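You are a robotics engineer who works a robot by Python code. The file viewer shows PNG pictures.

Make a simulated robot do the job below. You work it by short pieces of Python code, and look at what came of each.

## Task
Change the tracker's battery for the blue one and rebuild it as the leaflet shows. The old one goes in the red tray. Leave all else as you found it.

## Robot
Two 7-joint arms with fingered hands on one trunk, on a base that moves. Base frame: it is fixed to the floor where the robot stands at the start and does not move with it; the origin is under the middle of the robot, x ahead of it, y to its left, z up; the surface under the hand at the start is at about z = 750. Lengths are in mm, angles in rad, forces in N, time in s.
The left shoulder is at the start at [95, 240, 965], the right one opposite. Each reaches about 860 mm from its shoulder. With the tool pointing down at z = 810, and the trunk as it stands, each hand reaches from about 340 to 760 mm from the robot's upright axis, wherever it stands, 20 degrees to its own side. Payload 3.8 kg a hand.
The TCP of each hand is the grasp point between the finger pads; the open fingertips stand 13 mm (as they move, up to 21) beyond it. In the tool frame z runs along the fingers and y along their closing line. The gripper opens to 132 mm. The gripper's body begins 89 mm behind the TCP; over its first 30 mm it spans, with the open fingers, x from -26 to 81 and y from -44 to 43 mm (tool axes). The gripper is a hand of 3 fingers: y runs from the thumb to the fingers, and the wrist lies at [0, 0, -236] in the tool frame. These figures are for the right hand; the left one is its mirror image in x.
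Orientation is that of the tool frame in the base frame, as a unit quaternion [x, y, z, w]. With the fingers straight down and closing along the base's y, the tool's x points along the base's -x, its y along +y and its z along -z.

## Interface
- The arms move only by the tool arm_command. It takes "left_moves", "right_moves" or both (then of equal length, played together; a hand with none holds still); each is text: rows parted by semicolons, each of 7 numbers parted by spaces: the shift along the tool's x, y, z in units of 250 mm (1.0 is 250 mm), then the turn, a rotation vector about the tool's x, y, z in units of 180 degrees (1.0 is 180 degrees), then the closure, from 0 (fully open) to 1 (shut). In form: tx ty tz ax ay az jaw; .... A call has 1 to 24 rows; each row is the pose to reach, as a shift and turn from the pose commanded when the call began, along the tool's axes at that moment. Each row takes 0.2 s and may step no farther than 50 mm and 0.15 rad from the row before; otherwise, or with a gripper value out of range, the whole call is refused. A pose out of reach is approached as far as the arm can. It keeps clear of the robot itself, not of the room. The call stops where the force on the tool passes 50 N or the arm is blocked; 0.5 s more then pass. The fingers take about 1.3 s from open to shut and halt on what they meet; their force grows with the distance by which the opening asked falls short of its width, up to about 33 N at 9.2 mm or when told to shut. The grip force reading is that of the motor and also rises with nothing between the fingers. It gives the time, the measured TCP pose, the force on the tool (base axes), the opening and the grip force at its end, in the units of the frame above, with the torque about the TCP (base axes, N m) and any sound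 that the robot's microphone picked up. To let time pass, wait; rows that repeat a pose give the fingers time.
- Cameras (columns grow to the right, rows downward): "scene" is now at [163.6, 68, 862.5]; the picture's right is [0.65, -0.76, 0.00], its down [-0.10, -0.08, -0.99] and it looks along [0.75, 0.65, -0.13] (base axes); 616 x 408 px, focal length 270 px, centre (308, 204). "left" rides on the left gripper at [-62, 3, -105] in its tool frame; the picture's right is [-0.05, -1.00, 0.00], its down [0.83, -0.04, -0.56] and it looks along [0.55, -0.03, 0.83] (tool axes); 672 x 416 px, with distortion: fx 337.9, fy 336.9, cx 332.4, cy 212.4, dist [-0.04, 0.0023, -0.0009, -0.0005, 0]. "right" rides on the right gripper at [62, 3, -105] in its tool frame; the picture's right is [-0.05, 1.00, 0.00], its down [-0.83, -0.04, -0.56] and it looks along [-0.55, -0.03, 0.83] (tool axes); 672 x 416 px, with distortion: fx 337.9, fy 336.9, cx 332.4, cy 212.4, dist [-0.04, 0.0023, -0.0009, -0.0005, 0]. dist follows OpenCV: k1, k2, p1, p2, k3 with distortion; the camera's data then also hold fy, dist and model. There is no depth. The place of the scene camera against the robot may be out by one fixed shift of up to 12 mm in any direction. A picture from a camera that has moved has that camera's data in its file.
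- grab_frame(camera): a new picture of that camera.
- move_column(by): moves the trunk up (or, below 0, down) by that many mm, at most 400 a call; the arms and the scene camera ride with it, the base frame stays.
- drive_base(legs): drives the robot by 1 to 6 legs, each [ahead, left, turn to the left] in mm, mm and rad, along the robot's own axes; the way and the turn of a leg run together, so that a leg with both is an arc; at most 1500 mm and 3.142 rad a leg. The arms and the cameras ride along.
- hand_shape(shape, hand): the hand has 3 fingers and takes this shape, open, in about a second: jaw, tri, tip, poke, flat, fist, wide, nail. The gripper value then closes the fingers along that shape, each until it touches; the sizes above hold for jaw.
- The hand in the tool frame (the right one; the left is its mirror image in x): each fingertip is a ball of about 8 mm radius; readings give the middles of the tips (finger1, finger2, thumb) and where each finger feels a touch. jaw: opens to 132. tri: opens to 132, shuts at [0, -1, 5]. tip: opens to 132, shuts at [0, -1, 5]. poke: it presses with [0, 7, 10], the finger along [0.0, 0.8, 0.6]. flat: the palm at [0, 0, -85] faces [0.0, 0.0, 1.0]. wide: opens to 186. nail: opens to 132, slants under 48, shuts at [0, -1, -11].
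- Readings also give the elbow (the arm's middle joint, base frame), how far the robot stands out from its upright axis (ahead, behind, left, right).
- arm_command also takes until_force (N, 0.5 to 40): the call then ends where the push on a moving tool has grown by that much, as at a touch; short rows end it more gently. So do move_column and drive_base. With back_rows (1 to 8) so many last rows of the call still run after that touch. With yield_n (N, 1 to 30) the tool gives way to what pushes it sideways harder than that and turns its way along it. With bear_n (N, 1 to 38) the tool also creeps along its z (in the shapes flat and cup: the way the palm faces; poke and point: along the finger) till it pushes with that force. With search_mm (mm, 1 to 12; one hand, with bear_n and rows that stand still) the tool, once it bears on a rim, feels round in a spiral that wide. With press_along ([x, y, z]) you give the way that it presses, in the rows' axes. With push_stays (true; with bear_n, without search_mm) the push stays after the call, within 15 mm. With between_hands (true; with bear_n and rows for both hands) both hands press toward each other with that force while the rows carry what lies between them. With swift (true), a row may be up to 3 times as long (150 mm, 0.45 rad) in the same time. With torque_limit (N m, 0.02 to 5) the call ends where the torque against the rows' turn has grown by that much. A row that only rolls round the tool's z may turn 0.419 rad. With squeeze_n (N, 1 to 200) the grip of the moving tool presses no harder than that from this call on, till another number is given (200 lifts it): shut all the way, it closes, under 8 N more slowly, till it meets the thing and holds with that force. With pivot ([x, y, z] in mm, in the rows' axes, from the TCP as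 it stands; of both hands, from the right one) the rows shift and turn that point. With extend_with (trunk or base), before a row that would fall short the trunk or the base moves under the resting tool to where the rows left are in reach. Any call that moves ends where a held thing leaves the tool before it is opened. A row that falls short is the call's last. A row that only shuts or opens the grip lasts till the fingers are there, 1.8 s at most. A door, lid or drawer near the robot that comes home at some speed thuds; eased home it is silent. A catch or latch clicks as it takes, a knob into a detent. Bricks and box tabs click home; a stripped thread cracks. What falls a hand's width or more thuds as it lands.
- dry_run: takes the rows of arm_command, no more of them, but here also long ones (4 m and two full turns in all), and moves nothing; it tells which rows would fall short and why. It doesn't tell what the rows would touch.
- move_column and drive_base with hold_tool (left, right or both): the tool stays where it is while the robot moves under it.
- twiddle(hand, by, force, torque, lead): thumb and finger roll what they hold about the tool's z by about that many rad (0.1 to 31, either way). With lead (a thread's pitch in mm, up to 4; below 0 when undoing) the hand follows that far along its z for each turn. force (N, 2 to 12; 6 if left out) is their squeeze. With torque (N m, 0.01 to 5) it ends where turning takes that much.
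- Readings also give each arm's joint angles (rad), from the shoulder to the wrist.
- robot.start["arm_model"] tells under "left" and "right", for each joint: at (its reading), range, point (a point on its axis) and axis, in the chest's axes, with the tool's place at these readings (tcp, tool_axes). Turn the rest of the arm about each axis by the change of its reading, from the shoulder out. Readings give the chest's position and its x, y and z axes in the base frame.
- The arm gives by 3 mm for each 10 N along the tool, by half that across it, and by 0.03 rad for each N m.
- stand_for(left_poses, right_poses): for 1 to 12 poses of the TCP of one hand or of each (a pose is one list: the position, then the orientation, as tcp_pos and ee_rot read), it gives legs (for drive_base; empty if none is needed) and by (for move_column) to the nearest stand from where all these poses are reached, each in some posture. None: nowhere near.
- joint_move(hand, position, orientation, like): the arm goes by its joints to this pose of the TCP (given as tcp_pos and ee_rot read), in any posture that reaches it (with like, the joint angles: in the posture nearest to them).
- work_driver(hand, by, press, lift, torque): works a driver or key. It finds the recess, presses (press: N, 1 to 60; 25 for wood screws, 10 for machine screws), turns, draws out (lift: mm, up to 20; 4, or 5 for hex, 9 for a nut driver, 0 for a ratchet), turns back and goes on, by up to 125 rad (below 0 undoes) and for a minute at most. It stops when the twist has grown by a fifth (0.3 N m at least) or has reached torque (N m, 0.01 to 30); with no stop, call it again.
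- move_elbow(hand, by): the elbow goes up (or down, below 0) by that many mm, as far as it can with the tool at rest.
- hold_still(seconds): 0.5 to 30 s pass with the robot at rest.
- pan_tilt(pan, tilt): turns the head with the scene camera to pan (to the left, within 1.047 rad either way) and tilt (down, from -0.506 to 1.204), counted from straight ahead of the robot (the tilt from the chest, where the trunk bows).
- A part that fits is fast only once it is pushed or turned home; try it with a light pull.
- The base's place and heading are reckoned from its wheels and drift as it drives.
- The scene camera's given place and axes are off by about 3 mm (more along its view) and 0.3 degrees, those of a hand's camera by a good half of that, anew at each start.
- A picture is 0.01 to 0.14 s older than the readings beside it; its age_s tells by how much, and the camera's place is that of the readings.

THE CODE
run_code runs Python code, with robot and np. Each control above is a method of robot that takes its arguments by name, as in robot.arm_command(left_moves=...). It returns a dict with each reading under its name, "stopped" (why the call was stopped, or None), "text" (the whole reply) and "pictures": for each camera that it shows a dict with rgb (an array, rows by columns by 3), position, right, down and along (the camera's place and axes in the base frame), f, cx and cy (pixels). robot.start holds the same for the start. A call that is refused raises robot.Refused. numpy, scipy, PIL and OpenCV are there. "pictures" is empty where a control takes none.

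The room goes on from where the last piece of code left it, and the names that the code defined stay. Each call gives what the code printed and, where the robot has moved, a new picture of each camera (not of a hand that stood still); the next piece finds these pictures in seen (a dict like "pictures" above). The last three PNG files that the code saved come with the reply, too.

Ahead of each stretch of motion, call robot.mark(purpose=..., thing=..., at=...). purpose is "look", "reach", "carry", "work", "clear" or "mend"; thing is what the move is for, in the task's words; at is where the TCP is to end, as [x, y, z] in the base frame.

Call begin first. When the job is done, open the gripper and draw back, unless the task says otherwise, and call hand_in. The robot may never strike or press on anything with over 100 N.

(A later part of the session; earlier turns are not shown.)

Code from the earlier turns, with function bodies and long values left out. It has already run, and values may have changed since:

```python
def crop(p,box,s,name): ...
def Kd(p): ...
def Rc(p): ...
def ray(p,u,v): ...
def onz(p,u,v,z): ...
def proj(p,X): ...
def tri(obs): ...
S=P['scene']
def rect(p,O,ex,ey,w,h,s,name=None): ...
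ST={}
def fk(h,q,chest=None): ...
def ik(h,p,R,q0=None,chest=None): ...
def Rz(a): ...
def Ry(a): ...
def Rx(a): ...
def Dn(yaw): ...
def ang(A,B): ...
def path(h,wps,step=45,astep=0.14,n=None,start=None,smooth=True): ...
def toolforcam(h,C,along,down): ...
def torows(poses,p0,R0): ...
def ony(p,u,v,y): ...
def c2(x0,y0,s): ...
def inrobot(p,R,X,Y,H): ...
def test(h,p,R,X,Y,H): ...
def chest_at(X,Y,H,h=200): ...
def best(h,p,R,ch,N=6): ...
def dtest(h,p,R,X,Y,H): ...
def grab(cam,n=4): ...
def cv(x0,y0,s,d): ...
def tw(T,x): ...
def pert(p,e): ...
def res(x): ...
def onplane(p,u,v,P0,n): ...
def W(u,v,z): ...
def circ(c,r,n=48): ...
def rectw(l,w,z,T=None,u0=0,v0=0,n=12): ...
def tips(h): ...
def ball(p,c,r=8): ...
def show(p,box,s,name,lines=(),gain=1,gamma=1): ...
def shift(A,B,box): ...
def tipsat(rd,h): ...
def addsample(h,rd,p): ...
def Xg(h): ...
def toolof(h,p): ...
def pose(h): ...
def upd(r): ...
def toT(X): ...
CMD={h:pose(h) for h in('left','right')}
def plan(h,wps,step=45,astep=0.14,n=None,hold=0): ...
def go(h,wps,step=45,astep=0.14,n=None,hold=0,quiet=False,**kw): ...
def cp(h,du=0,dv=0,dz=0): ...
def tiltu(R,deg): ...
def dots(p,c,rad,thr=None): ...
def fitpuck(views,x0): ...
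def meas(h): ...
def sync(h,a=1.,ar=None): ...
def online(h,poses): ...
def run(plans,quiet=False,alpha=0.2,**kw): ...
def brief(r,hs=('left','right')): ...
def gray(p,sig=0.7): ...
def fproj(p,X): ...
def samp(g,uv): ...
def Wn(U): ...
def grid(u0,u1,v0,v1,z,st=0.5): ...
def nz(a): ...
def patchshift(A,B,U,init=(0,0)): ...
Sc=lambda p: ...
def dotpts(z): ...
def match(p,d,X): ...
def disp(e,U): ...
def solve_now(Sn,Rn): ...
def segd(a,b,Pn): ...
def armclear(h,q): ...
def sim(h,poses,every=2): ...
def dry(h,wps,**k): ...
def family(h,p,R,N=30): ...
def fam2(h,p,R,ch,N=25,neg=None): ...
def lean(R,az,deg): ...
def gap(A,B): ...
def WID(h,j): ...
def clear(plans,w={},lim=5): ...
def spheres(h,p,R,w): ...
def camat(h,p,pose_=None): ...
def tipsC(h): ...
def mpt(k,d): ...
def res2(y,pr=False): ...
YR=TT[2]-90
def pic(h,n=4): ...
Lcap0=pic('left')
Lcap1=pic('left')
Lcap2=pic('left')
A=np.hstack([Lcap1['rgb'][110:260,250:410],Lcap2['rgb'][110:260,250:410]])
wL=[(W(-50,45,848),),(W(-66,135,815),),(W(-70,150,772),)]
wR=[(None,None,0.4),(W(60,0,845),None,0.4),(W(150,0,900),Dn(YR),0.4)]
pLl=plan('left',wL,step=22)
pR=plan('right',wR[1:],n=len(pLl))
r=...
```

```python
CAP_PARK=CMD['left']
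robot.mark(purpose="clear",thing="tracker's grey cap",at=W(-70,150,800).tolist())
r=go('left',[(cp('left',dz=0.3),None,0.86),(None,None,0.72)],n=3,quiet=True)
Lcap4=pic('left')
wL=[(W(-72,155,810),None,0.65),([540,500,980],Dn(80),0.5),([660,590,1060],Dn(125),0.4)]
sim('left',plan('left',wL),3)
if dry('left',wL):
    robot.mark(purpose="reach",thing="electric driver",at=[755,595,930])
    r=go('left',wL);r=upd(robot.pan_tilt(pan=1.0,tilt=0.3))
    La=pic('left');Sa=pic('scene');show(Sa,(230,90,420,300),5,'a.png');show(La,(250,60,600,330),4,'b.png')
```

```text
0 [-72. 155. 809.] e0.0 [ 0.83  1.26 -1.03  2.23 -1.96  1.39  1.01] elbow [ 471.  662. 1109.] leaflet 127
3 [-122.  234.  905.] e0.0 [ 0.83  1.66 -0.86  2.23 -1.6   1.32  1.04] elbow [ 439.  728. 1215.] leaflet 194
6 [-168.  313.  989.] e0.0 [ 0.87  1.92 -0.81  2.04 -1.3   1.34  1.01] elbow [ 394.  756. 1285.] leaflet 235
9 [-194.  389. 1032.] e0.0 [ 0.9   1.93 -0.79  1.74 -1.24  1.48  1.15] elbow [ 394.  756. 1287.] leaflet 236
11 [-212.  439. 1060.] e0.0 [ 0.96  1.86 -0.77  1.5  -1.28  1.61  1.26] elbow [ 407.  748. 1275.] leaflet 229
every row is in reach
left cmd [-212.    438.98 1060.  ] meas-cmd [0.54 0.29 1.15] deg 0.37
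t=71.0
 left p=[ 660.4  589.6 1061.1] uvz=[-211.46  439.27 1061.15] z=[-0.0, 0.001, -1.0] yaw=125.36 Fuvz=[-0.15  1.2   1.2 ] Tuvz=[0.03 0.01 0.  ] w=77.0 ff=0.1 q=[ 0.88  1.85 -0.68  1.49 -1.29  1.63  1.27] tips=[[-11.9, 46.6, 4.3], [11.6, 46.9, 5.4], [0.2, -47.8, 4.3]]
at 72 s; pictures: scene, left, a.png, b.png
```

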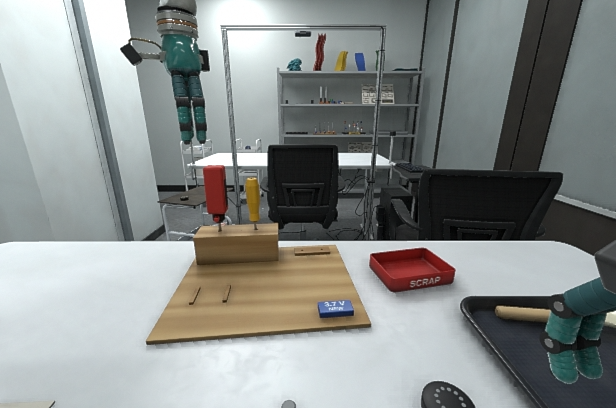

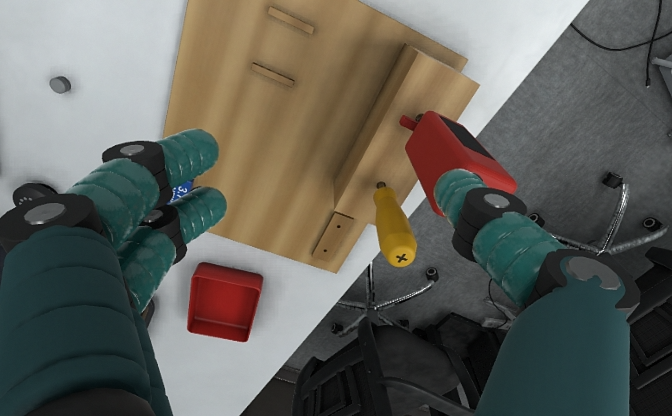

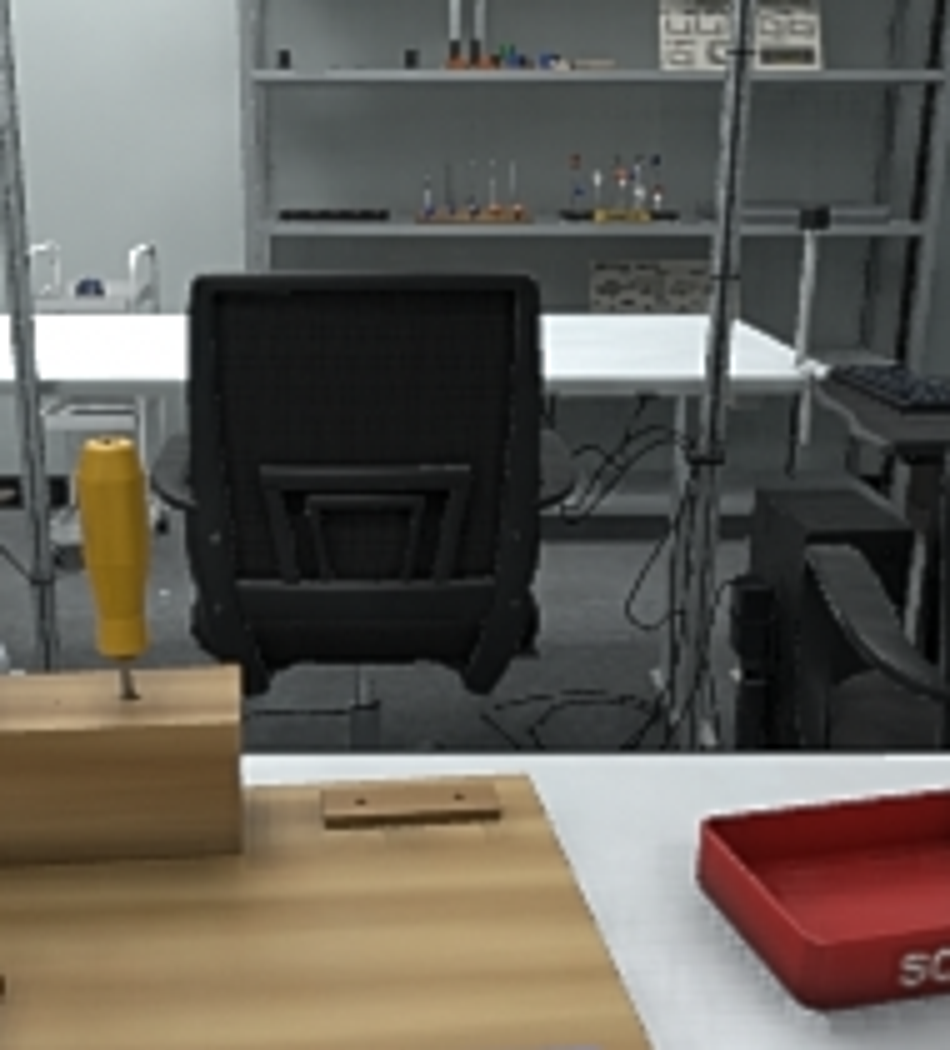

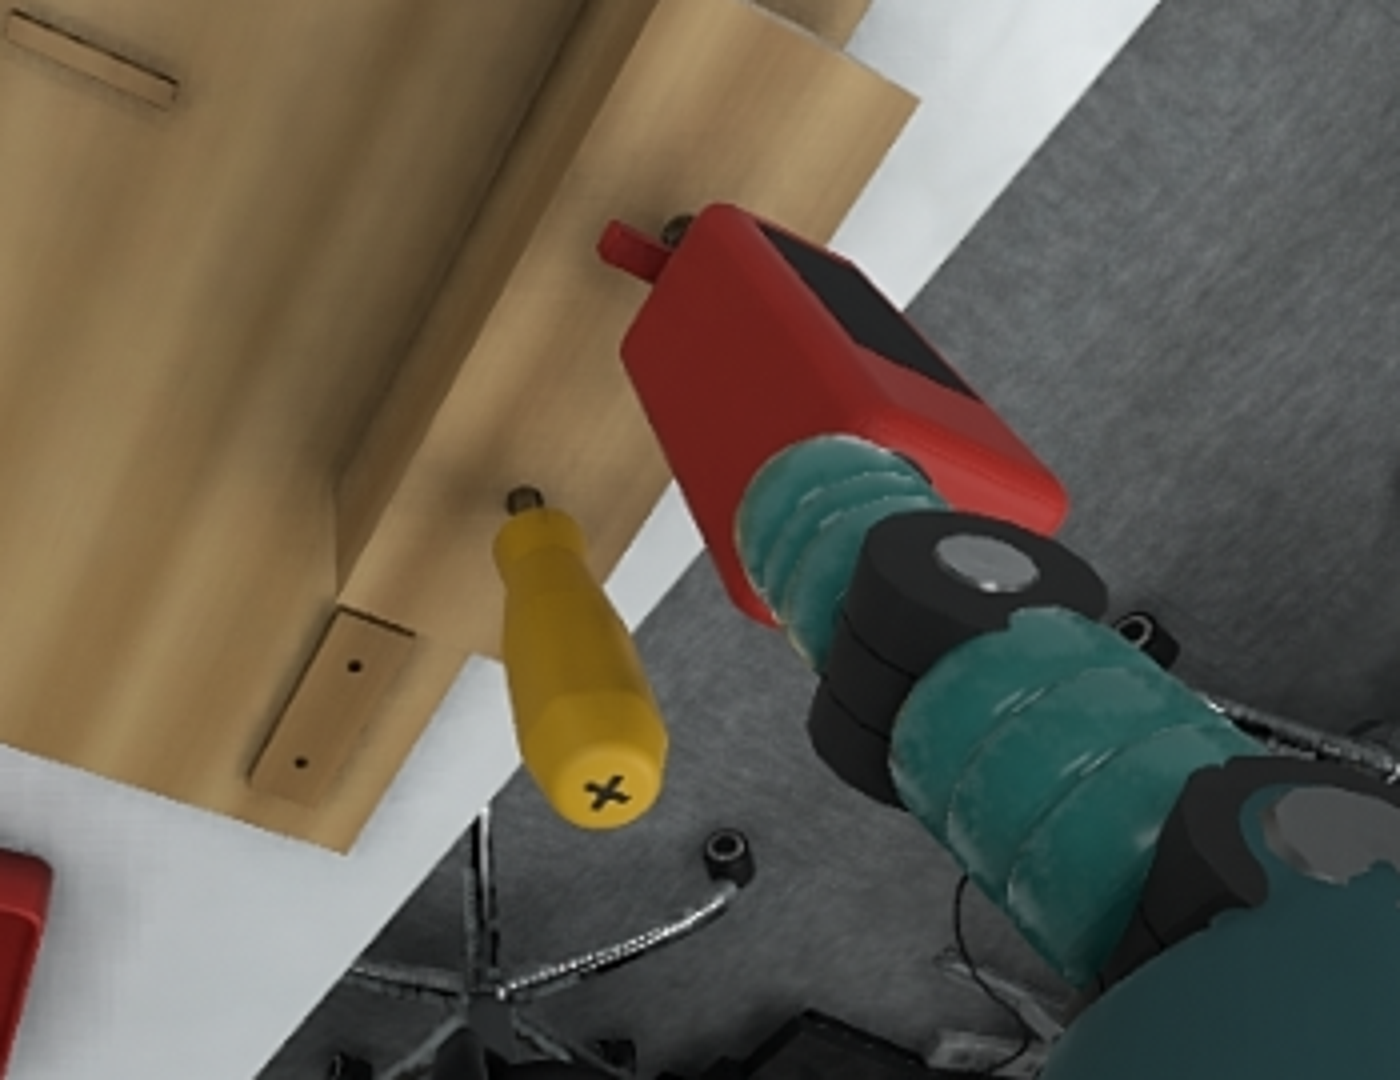

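```python
Ld=La;Sd=Sa
show(Sd,(185,155,285,270),9,'a.png',gamma=0.8);show(Ld,(390,95,530,225),8,'b.png',gamma=0.7)
crop(S,(280,120,345,195),12,'c.png')
b=c2(250,60,4)
print('yel top',tri([(Ld,*b(607,793)),(Sd,251.7,178.2)]),'yel hole',tri([(Ld,*b(524,498)),(Sd,255.6,229)]))
print('red hole',tri([(Ld,*b(680,232)),(Sd,220.3,231.3)]))
print('holder',tri([(Ld,*b(354,666)),(Sd,301.8,250)]),tri([(Ld,*b(300,762)),(Sd,321.5,249)]))
```

```text
yel top (array([783.18, 527.04, 951.24]), [array([ 0.1, -1.5]), array([ 0.4, -0.4])]) yel hole (array([782.12, 525.35, 824.78]), [array([ 0.1, -0.8]), array([ 0.3, -0.2])])
red hole (array([761.87, 606.95, 822.42]), [array([ 0.1, -1. ]), array([ 0.4, -0.2])])
holder (array([809.56, 415.29, 762.47]), [array([ 0.1, -1.4]), array([ 0.6, -0.6])]) (array([822.17, 366.24, 762.22]), [array([ 0.1, -1.2]), array([ 0.5, -0.5])])
at 72 s; pictures: a.png, b.png, c.png
```

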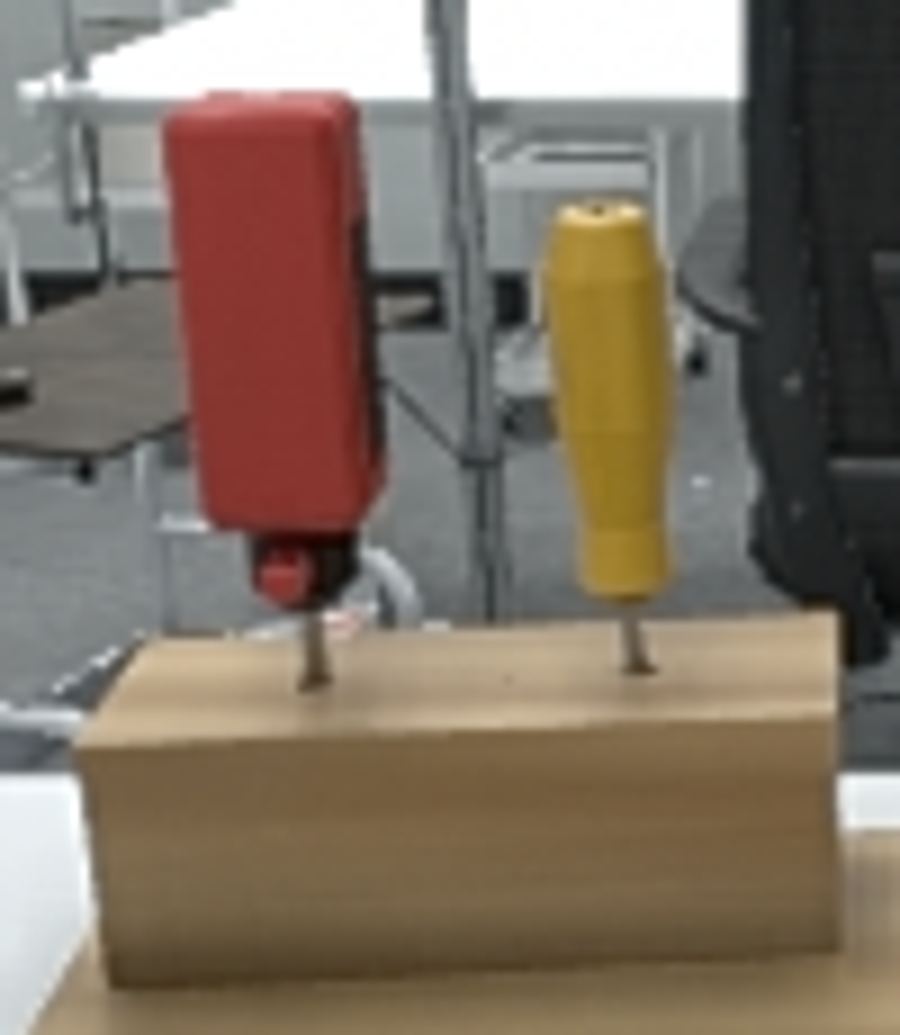

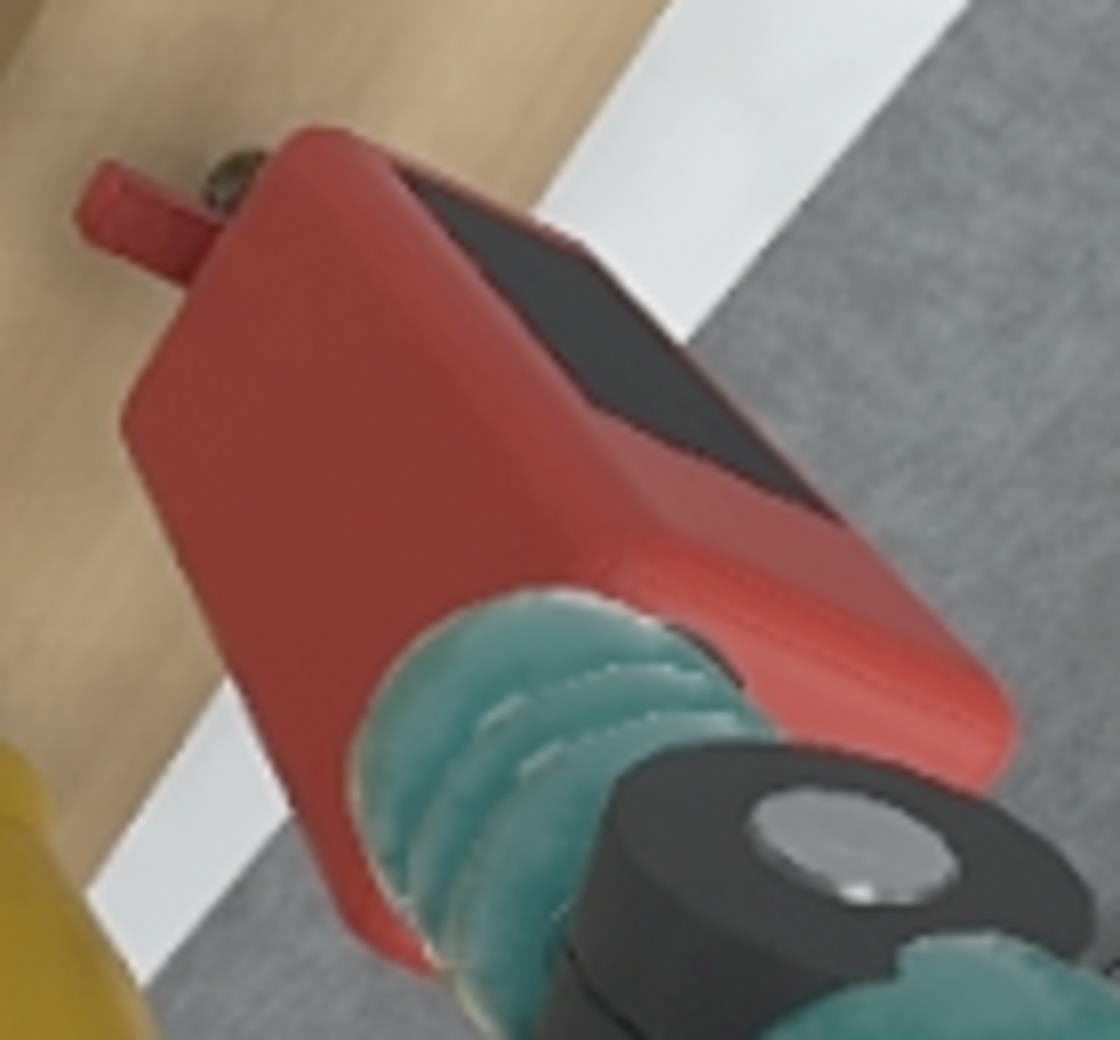

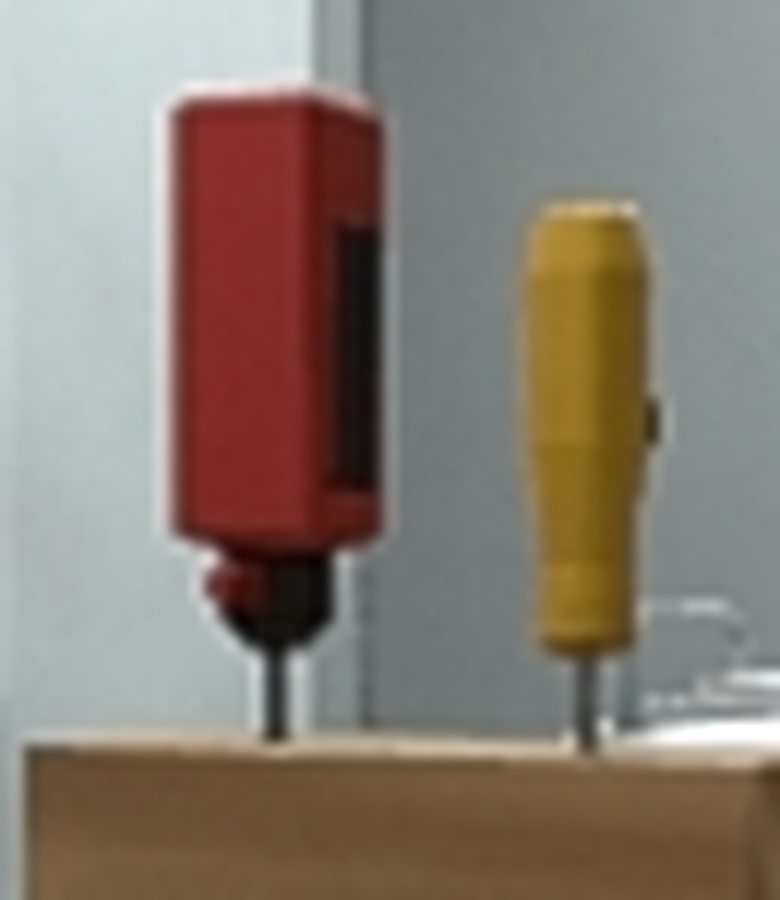

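```python
def boxl(c,yaw,a,b,z0,z1):
    Pn=[np.array([c[0],c[1],0])+Rz(yaw)@[sx*a/2,sy*b/2,0] for sx,sy in((-1,-1),(1,-1),(1,1),(-1,1))]
    lo=[p+[0,0,z0] for p in Pn];hi=[p+[0,0,z1] for p in Pn]
    return np.array(lo+[lo[0]]+hi+[hi[0]]+[hi[1],lo[1],lo[2],hi[2],hi[3],lo[3]])
b=c2(390,95,8)
print('block edge',onz(Ld,*c2(250,60,4)(660,0),823),onz(Ld,*c2(250,60,4)(338,598),823))
print('bottom front corners',onz(Ld,*b(315,125),868),onz(Ld,*b(120,420),868),'pad top',onz(Ld,*b(595,405),947),onz(Ld,*b(840,520),947))
print('bar end',onz(Ld,*b(92,195),856))
DC=np.array([762,607.]);bx=boxl(DC,14.5,40,40,868,980)
show(Ld,(390,95,530,225),8,'b.png',[bx,circ([762,607,823],4.5)],gamma=0.7);show(Sd,(185,155,285,270),9,'a.png',[bx,circ([762,607,823],4.5)])
```

```text
block edge [718.33 642.25 823.  ] [762.89 463.99 823.  ]
bottom front corners [745.43 620.15 868.  ] [753.12 581.98 868.  ] pad top [749.27 623.19 947.  ] [774.86 629.71 947.  ]
bar end [736.1  597.65 856.  ]
at 72 s; pictures: b.png, a.png
```

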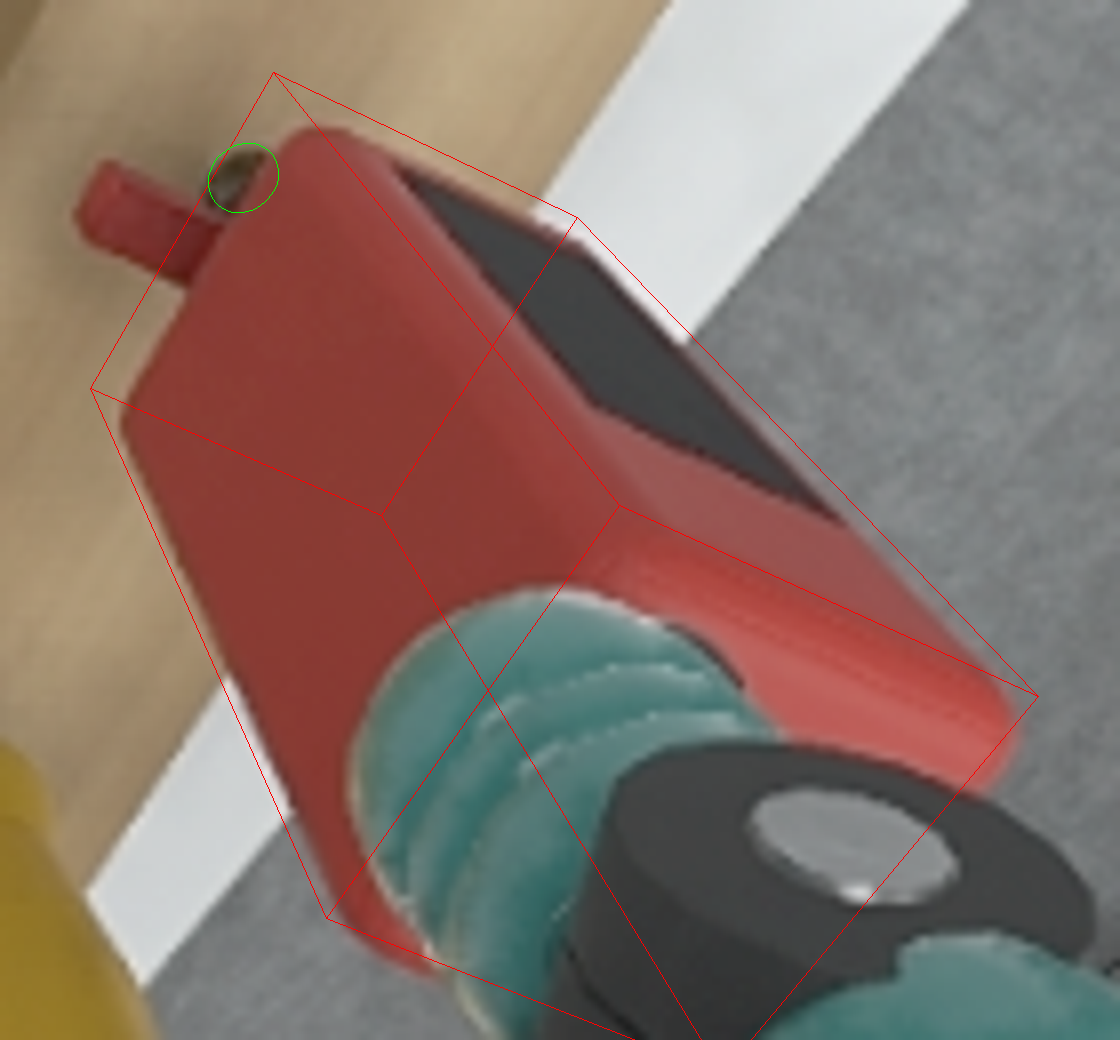

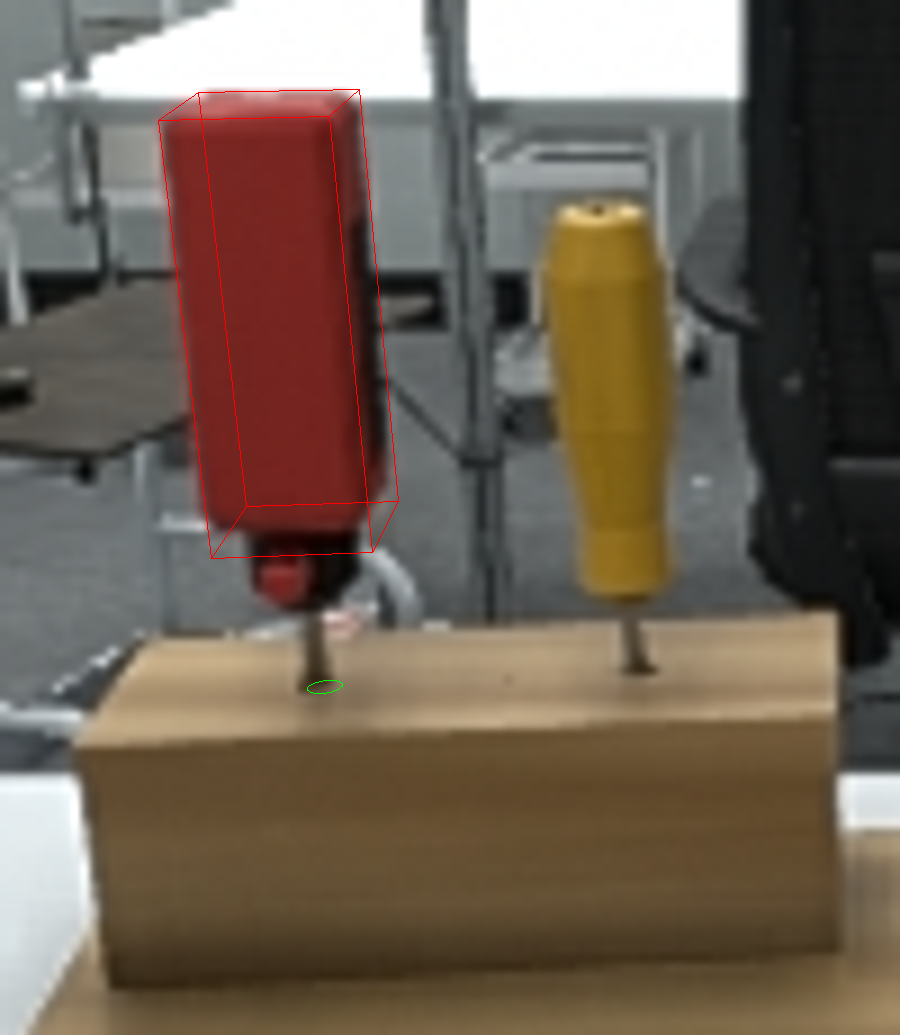

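```python
wL=[([740,604,1020],Dn(108),0.45),([762,606.5,1000],Dn(104),0.45)]
if dry('left',wL+[([762,606.5,920],)]):
    robot.mark(purpose="reach",thing="electric driver",at=[762,606.5,920])
    r=go('left',wL,step=35)
    Ld2=pic('left');bx=boxl([762,607],14,40,40,872,980)
    show(Ld2,(190,20,490,300),4,'b.png',[bx,circ([762,607,823],4)]+[ball(Ld2,t) for t in tipsC('left')],gamma=0.7)
```

```text
every row is in reach
left cmd [-197.24  541.24 1000.  ] meas-cmd [-1.59 -0.9  -0.53] deg 0.25
t=73.6
 left p=[760.7 607.7 999.5] uvz=[-198.83  540.35  999.47] z=[-0.002, -0.002, -1.0] yaw=103.80 Fuvz=[-0.16  0.16 -0.3 ] Tuvz=[0.   0.01 0.02] w=72.3 ff=0.0 q=[ 1.1   1.49 -0.8   0.89 -1.58  1.68  0.57] tips=[[-12.6, 44.5, 4.3], [12.1, 44.3, 5.5], [0.1, -46.1, 3.6]]
at 74 s; pictures: scene, left, b.png
```

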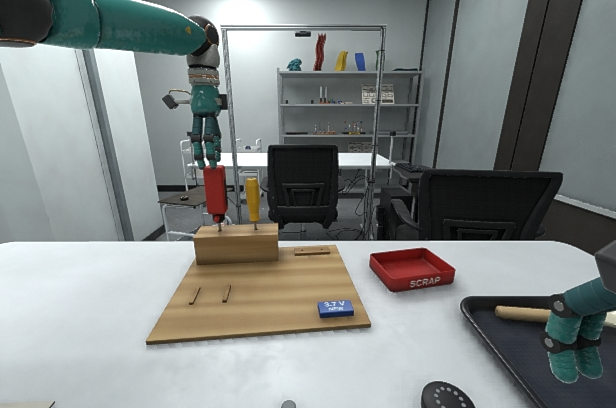

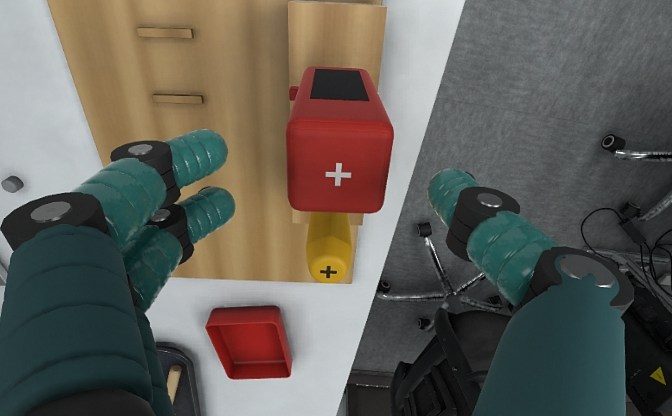

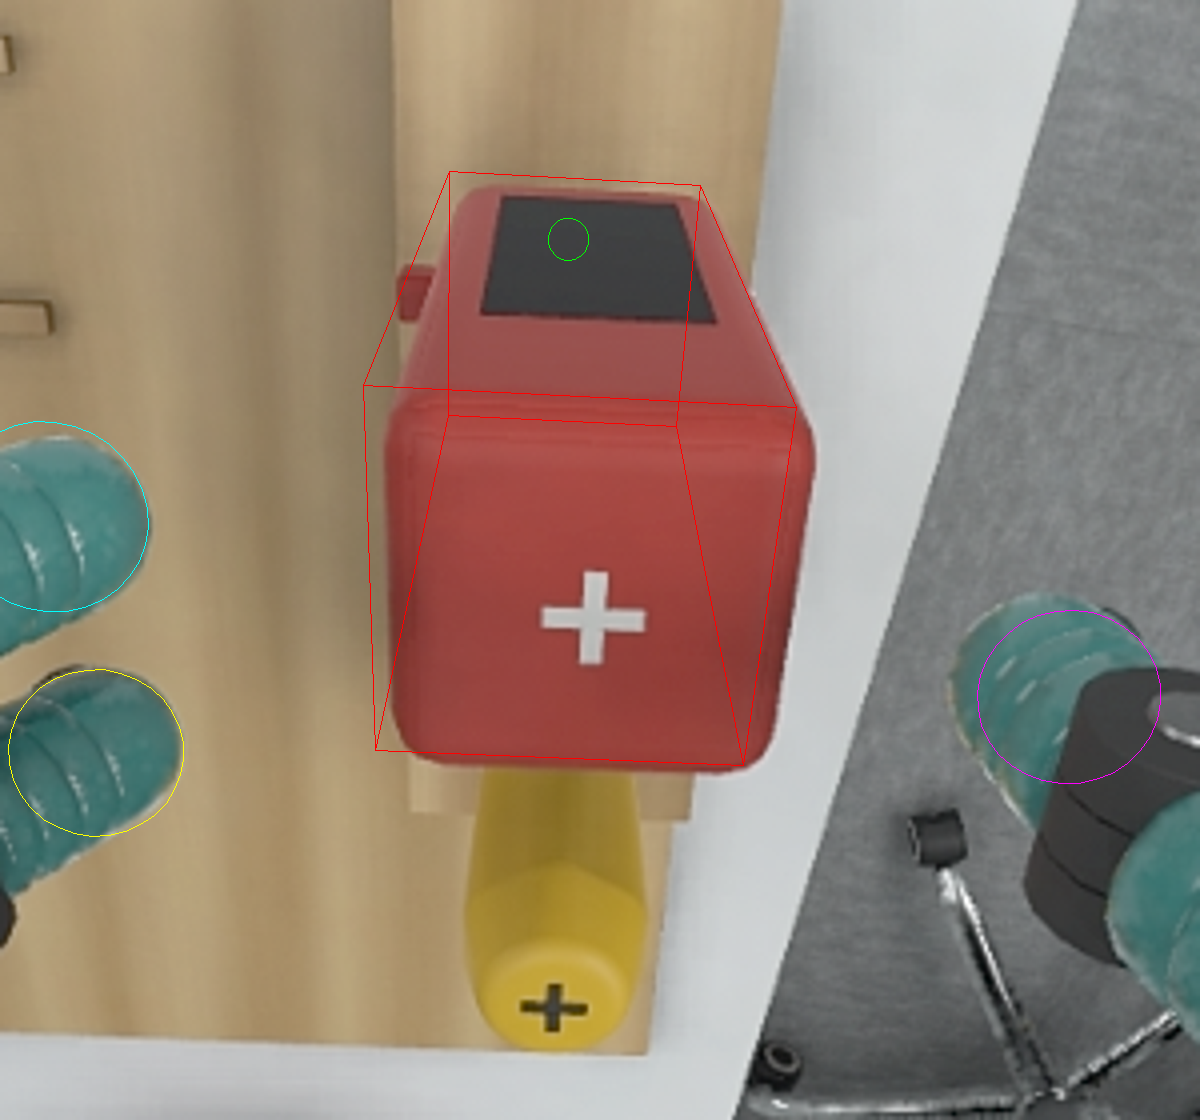

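```python
top=onz(Ld2,*c2(190,20,4)(593,618),980);print(top)
g=np.array([762,607,0])+0.75*(top-[762,607,980]);g[2]=920
r=go('left',[([g[0],g[1],985],Dn(104.3),0.5),(g,None,0.55)],step=25,quiet=True)
Ld3=pic('left')
if not r['stopped']:
    r=go('left',[(None,None,1)],hold=3,squeeze_n=200)
    DRV_HOME=CMD['left'];Ld4=pic('left')
    A=np.hstack([Ld3['rgb'][0:416,190:490],Ld4['rgb'][0:416,190:490]]);crop(A,(0,0,600,416),2.4,'a.png')
```

```text
[765.12 604.87 980.  ]
left cmd [-195.6   542.96  920.34] meas-cmd [-1.46 -0.56  0.29] deg 0.13
t=77.0
 left p=[763.2 606.7 920.6] uvz=[-197.06  542.41  920.63] z=[-0.001, -0.002, -1.0] yaw=104.24 Fuvz=[ 0.02 -0.05 -0.01] Tuvz=[-0.04 -0.02 -0.03] w=38.4 ff=32.9 q=[ 0.97  1.42 -0.81  0.88 -1.56  1.52  0.58] tips=[[-11.3, 26.5, 5.3], [12.2, 26.5, 5.8], [0.7, -25.9, 2.9]]
  | left_touch: [[-11.2, 20.9, 5.0], [12.3, 20.9, 5.3], [-0.1, -21.4, 1.8]]
at 77 s; pictures: scene, left, a.png
```

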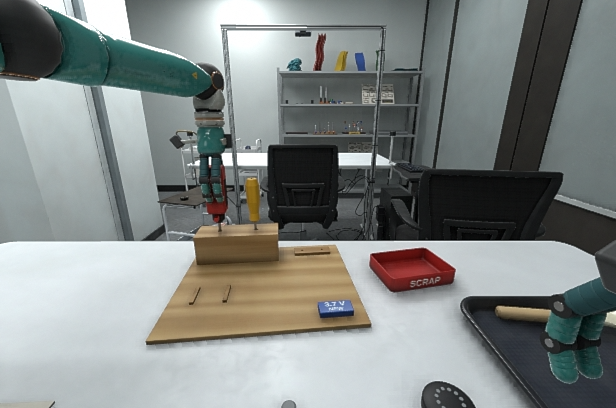

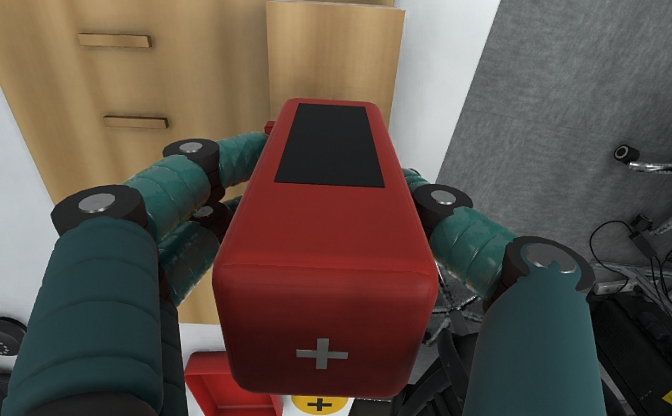

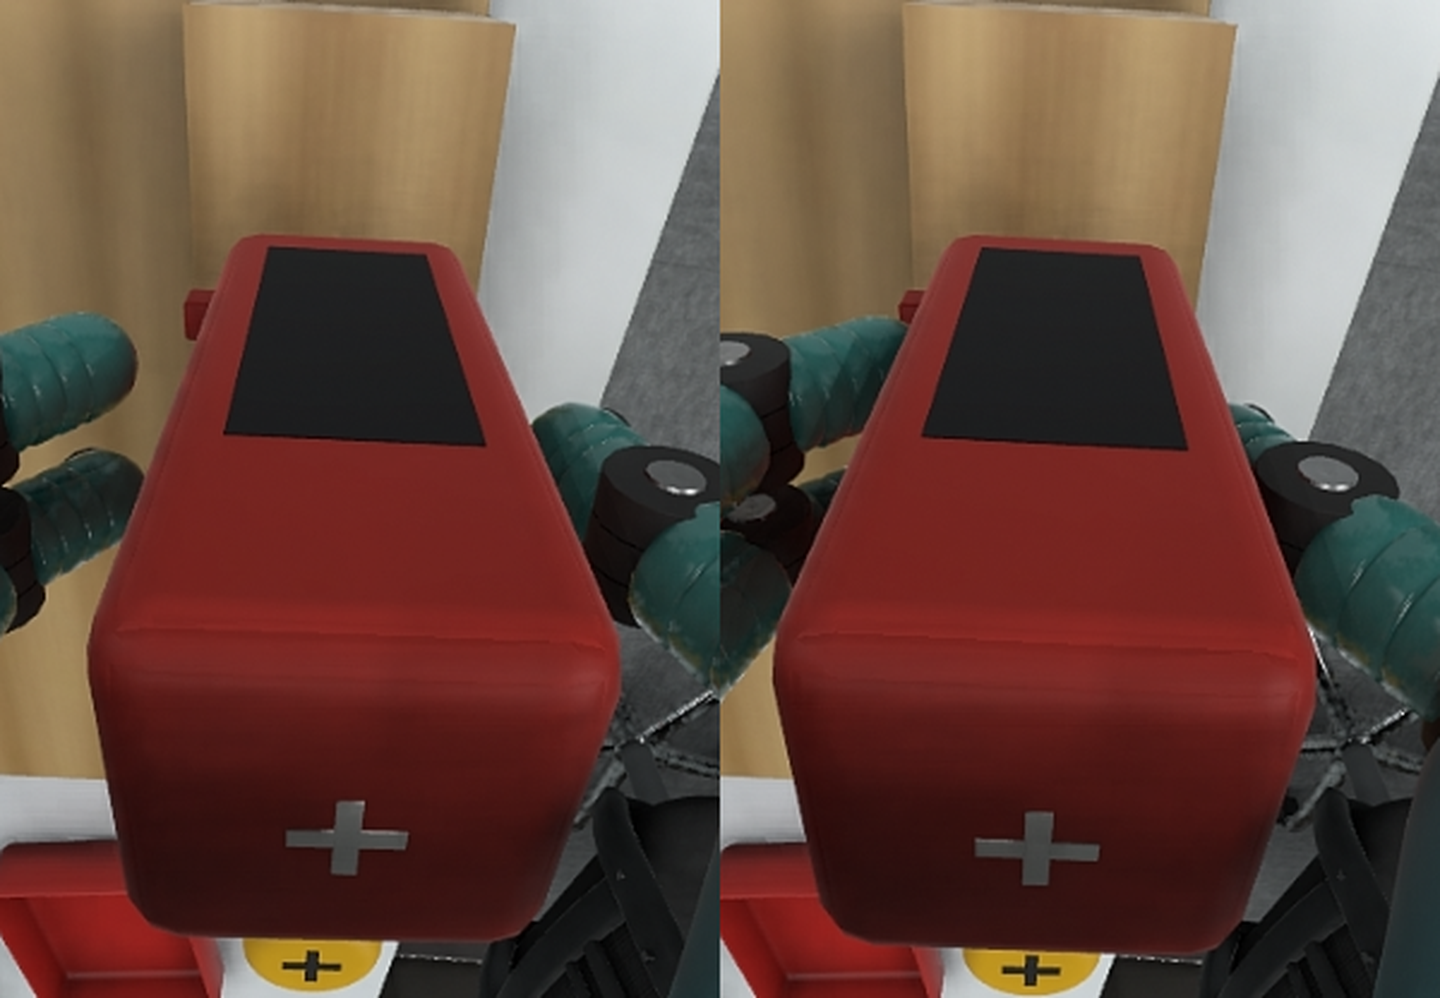

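```python
robot.mark(purpose="carry",thing="electric driver",at=cp('left',dz=80).tolist())
r=go('left',[(cp('left',dz=6),),(cp('left',dz=80),)],step=16)
Ld5=pic('left');Sd5=pic('scene');DRV_UP=CMD['left']
show(Sd5,(170,90,290,270),6,'a.png',gamma=0.8);show(Ld5,(260,30,400,150),8,'b.png',gamma=0.8)
```

```text
left cmd [-195.89  542.85 1000.4 ] meas-cmd [ 2.   -0.42  0.57] deg 0.09
t=79.0
 left p=[ 764.1  603.7 1001. ] uvz=[-193.89  542.43 1000.97] z=[-0.001, 0.001, -1.0] yaw=104.30 Fuvz=[ 0.02  0.41 -2.3 ] Tuvz=[-0.01  0.01  0.02] w=38.4 ff=33.0 q=[ 1.12  1.47 -0.81  0.87 -1.59  1.68  0.58] tips=[[-11.3, 26.5, 5.3], [12.2, 26.5, 5.8], [0.7, -25.9, 2.9]]
  | left_touch: [[-11.7, 21.5, 4.8], [12.3, 20.9, 5.6], [0.1, -20.9, 2.7]]
at 79 s; pictures: scene, left, a.png, b.png
```

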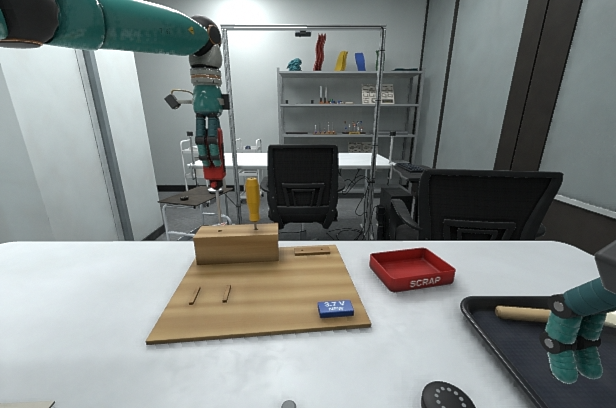

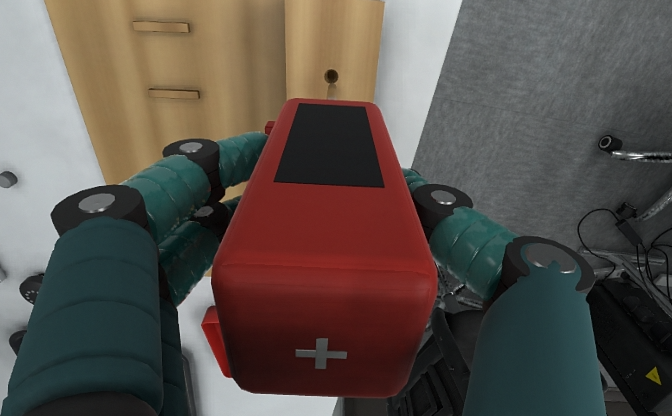

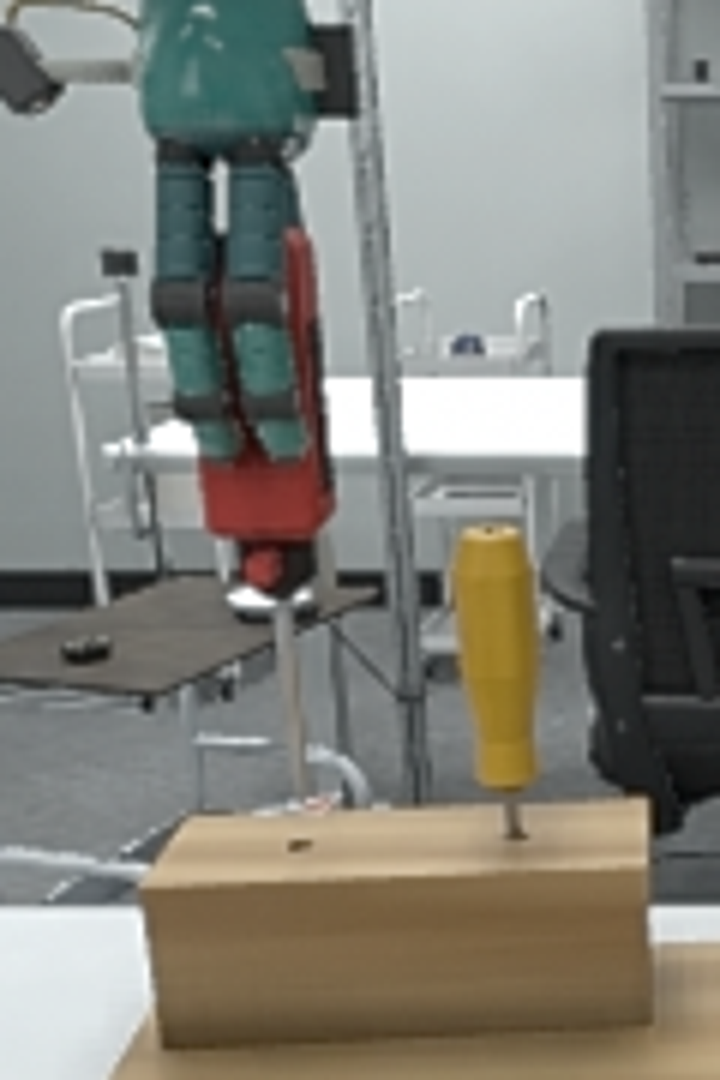

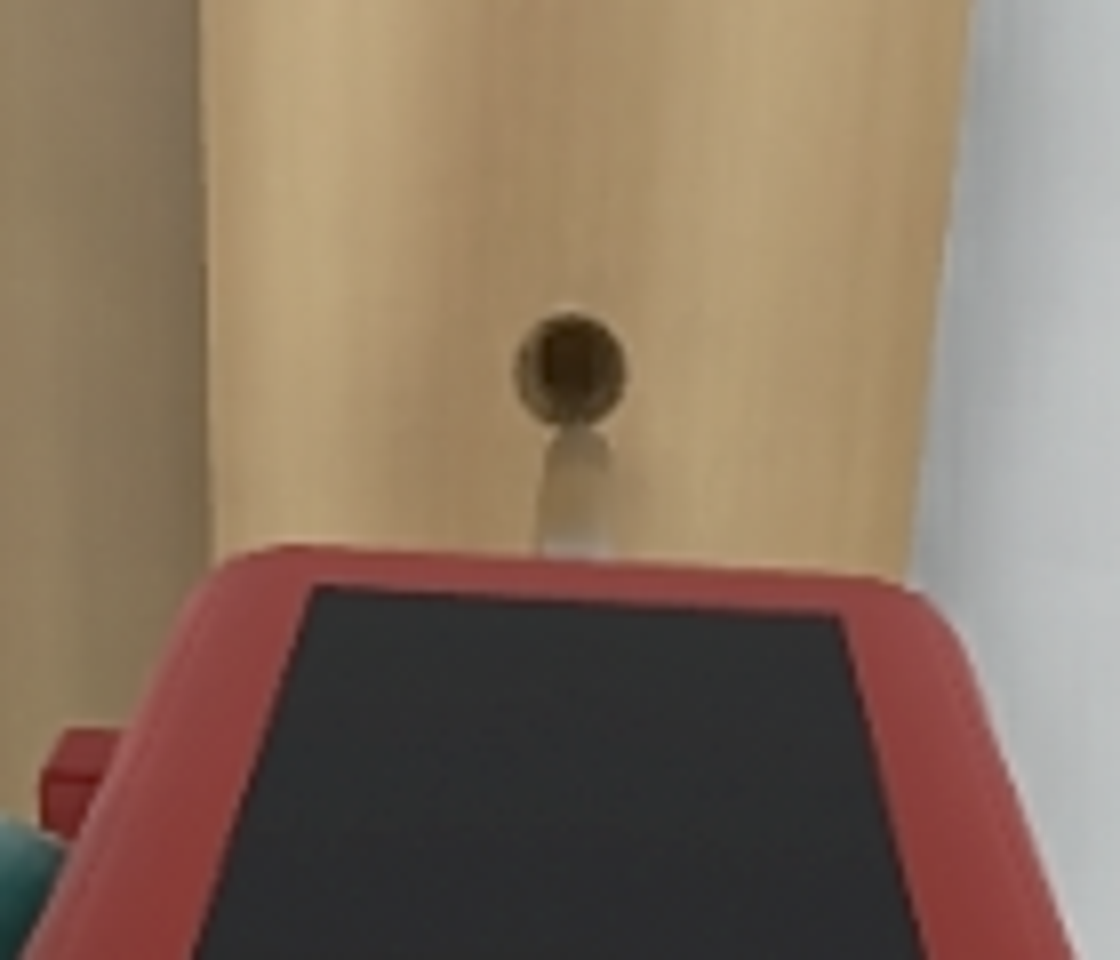

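```python
hole0=onz(Ld5,*c2(260,30,8)(571,370),823);print('hole',hole0)
wL=[([690,570,1020],Dn(98)),(W(5,25,1020),Dn(12))]
pl=plan('left',wL);sim('left',pl,3);ok,g=clear({'left':pl},{'left':40})
if ok and dry('left',wL):
    robot.mark(purpose="carry",thing="electric driver",at=W(-46,0,1000).tolist())
    r=go('left',wL)
    r=upd(robot.pan_tilt(pan=0.3,tilt=0.85))
    Spre=pic('scene');Lpre=pic('left');Rpre=pic('right');print(ST['robot x, y, heading'])
```

```text
hole [762.78 607.99 823.  ]
0 [-190.  501. 1011.] e0.0 [ 1.01  1.61 -0.78  1.18 -1.47  1.65  0.71] elbow [ 453.  708. 1222.] leaflet 199
3 [-149.  380. 1020.] e0.0 [ 0.94  1.77 -0.74  1.73 -1.35  1.56  0.81] elbow [ 425.  737. 1254.] leaflet 217
6 [ -97.  262. 1020.] e0.0 [ 1.04  1.66 -0.7   2.08 -1.37  1.61  0.85] elbow [ 446.  715. 1238.] leaflet 208
9 [ -46.  143. 1020.] e0.0 [ 1.24  1.34 -0.75  2.27 -1.4   1.74  0.94] elbow [ 493.  630. 1200.] leaflet 198
12 [   5.   25. 1020.] e0.0 [ 1.44  0.92 -0.89  2.28 -1.43  1.81  0.97] elbow [ 506.  489. 1181.] leaflet 231
gaps [486, 449, 412, 376, 341, 307, 270, 230, 191, 148, 101, 56, 19]
every row is in reach
left cmd [   5.   25. 1020.] meas-cmd [-1.67 -0.37 -0.18] deg 0.37
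t=82.2
 left p=[ 329.   260.6 1019.8] uvz=[   3.33   24.63 1019.82] z=[-0.006, 0.002, -1.0] yaw=12.07 Fuvz=[ 0.35  0.1  -3.2 ] Tuvz=[-0.02  0.01 -0.02] w=37.9 ff=33.0 q=[ 1.49  0.95 -0.95  2.29 -1.41  1.76  0.96] tips=[[-11.3, 26.5, 5.3], [12.2, 26.5, 5.8], [0.7, -25.9, 2.9]]
  | left_touch: [[-10.9, 21.1, 5.3], [12.7, 20.7, 5.7], [0.3, -21.0, 3.0]]
[15.0, 360.2, -0.662]
at 84 s; pictures: scene, left
```

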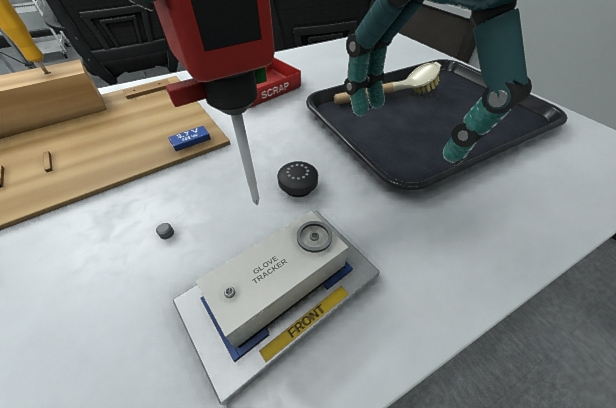

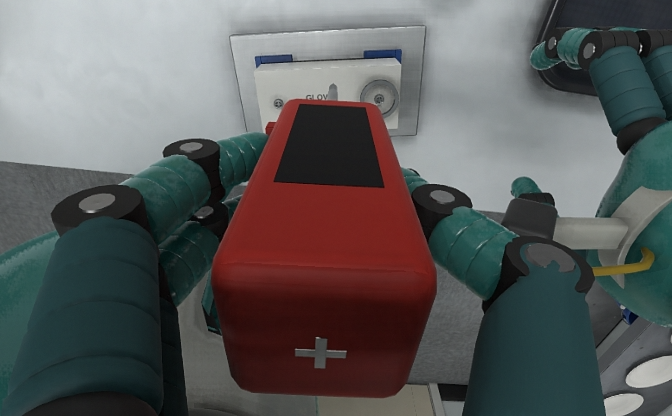

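```python
show(Spre,(155,40,295,215),6,'a.png',gamma=0.7)
def drive_to(X,Y,H):
    x0,y0,h0=ST['robot x, y, heading'];th=np.radians(H)-h0
    d=Rz(-np.degrees(h0))[:2,:2]@np.array([X-x0,Y-y0])
    V=np.array([[np.sin(th),-(1-np.cos(th))],[1-np.cos(th),np.sin(th)]])/th
    al=np.linalg.solve(V,d);r=upd(robot.drive_base(legs=[[float(al[0]),float(al[1]),float(th)]]))
    x1,y1,h1=r['robot x, y, heading'];M=Rz(np.degrees(h1-h0))
    for h in CMD: CMD[h]=(M@(CMD[h][0]-[x0,y0,0])+[x1,y1,0],M@CMD[h][1]);print(h,toT(meas(h)[0])-toT(CMD[h][0]));sync(h,0.4)
    brief(r);print(r['robot x, y, heading']);return r
robot.mark(purpose="carry",thing="electric driver",at=W(-46,0,1000).tolist())
r=drive_to(12,370,-29)
```

```text
left [-1.12 -2.19 -0.12]
right [-0.42 -2.8  -0.71]
t=84.8
 left p=[ 338.6  318.  1019.8] uvz=[ -48.62   50.98 1019.84] z=[-0.006, 0.0, -1.0] yaw=20.74 Fuvz=[ 0.87 -0.9  -3.6 ] Tuvz=[ 0.03  0.01 -0.01] w=37.9 ff=32.7 q=[ 1.49  0.95 -0.95  2.28 -1.41  1.76  0.96] tips=[[-11.3, 26.5, 5.3], [12.2, 26.5, 5.8], [0.7, -25.9, 2.9]]
 right p=[380.5 175.8 899.2] uvz=[ 99.65  48.33 899.22] z=[-0.002, 0.006, -1.0] yaw=-63.78 Fuvz=[-0.01  0.32  0.1 ] Tuvz=[-0.02  0.02  0.  ] w=77.1 ff=0.0 q=[ 1.57  0.54 -1.33  1.68  1.48 -1.49  0.49] tips=[[12.4, 46.9, 5.1], [-12.4, 47.4, 5.3], [0.7, -49.6, 3.6]]
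  | left_touch: [[-11.1, 20.8, 4.7], [12.0, 20.7, 5.3], [0.2, -21.3, 3.0]]
[14.5, 368.3, -0.506]
at 85 s; pictures: scene, right, left, a.png
```

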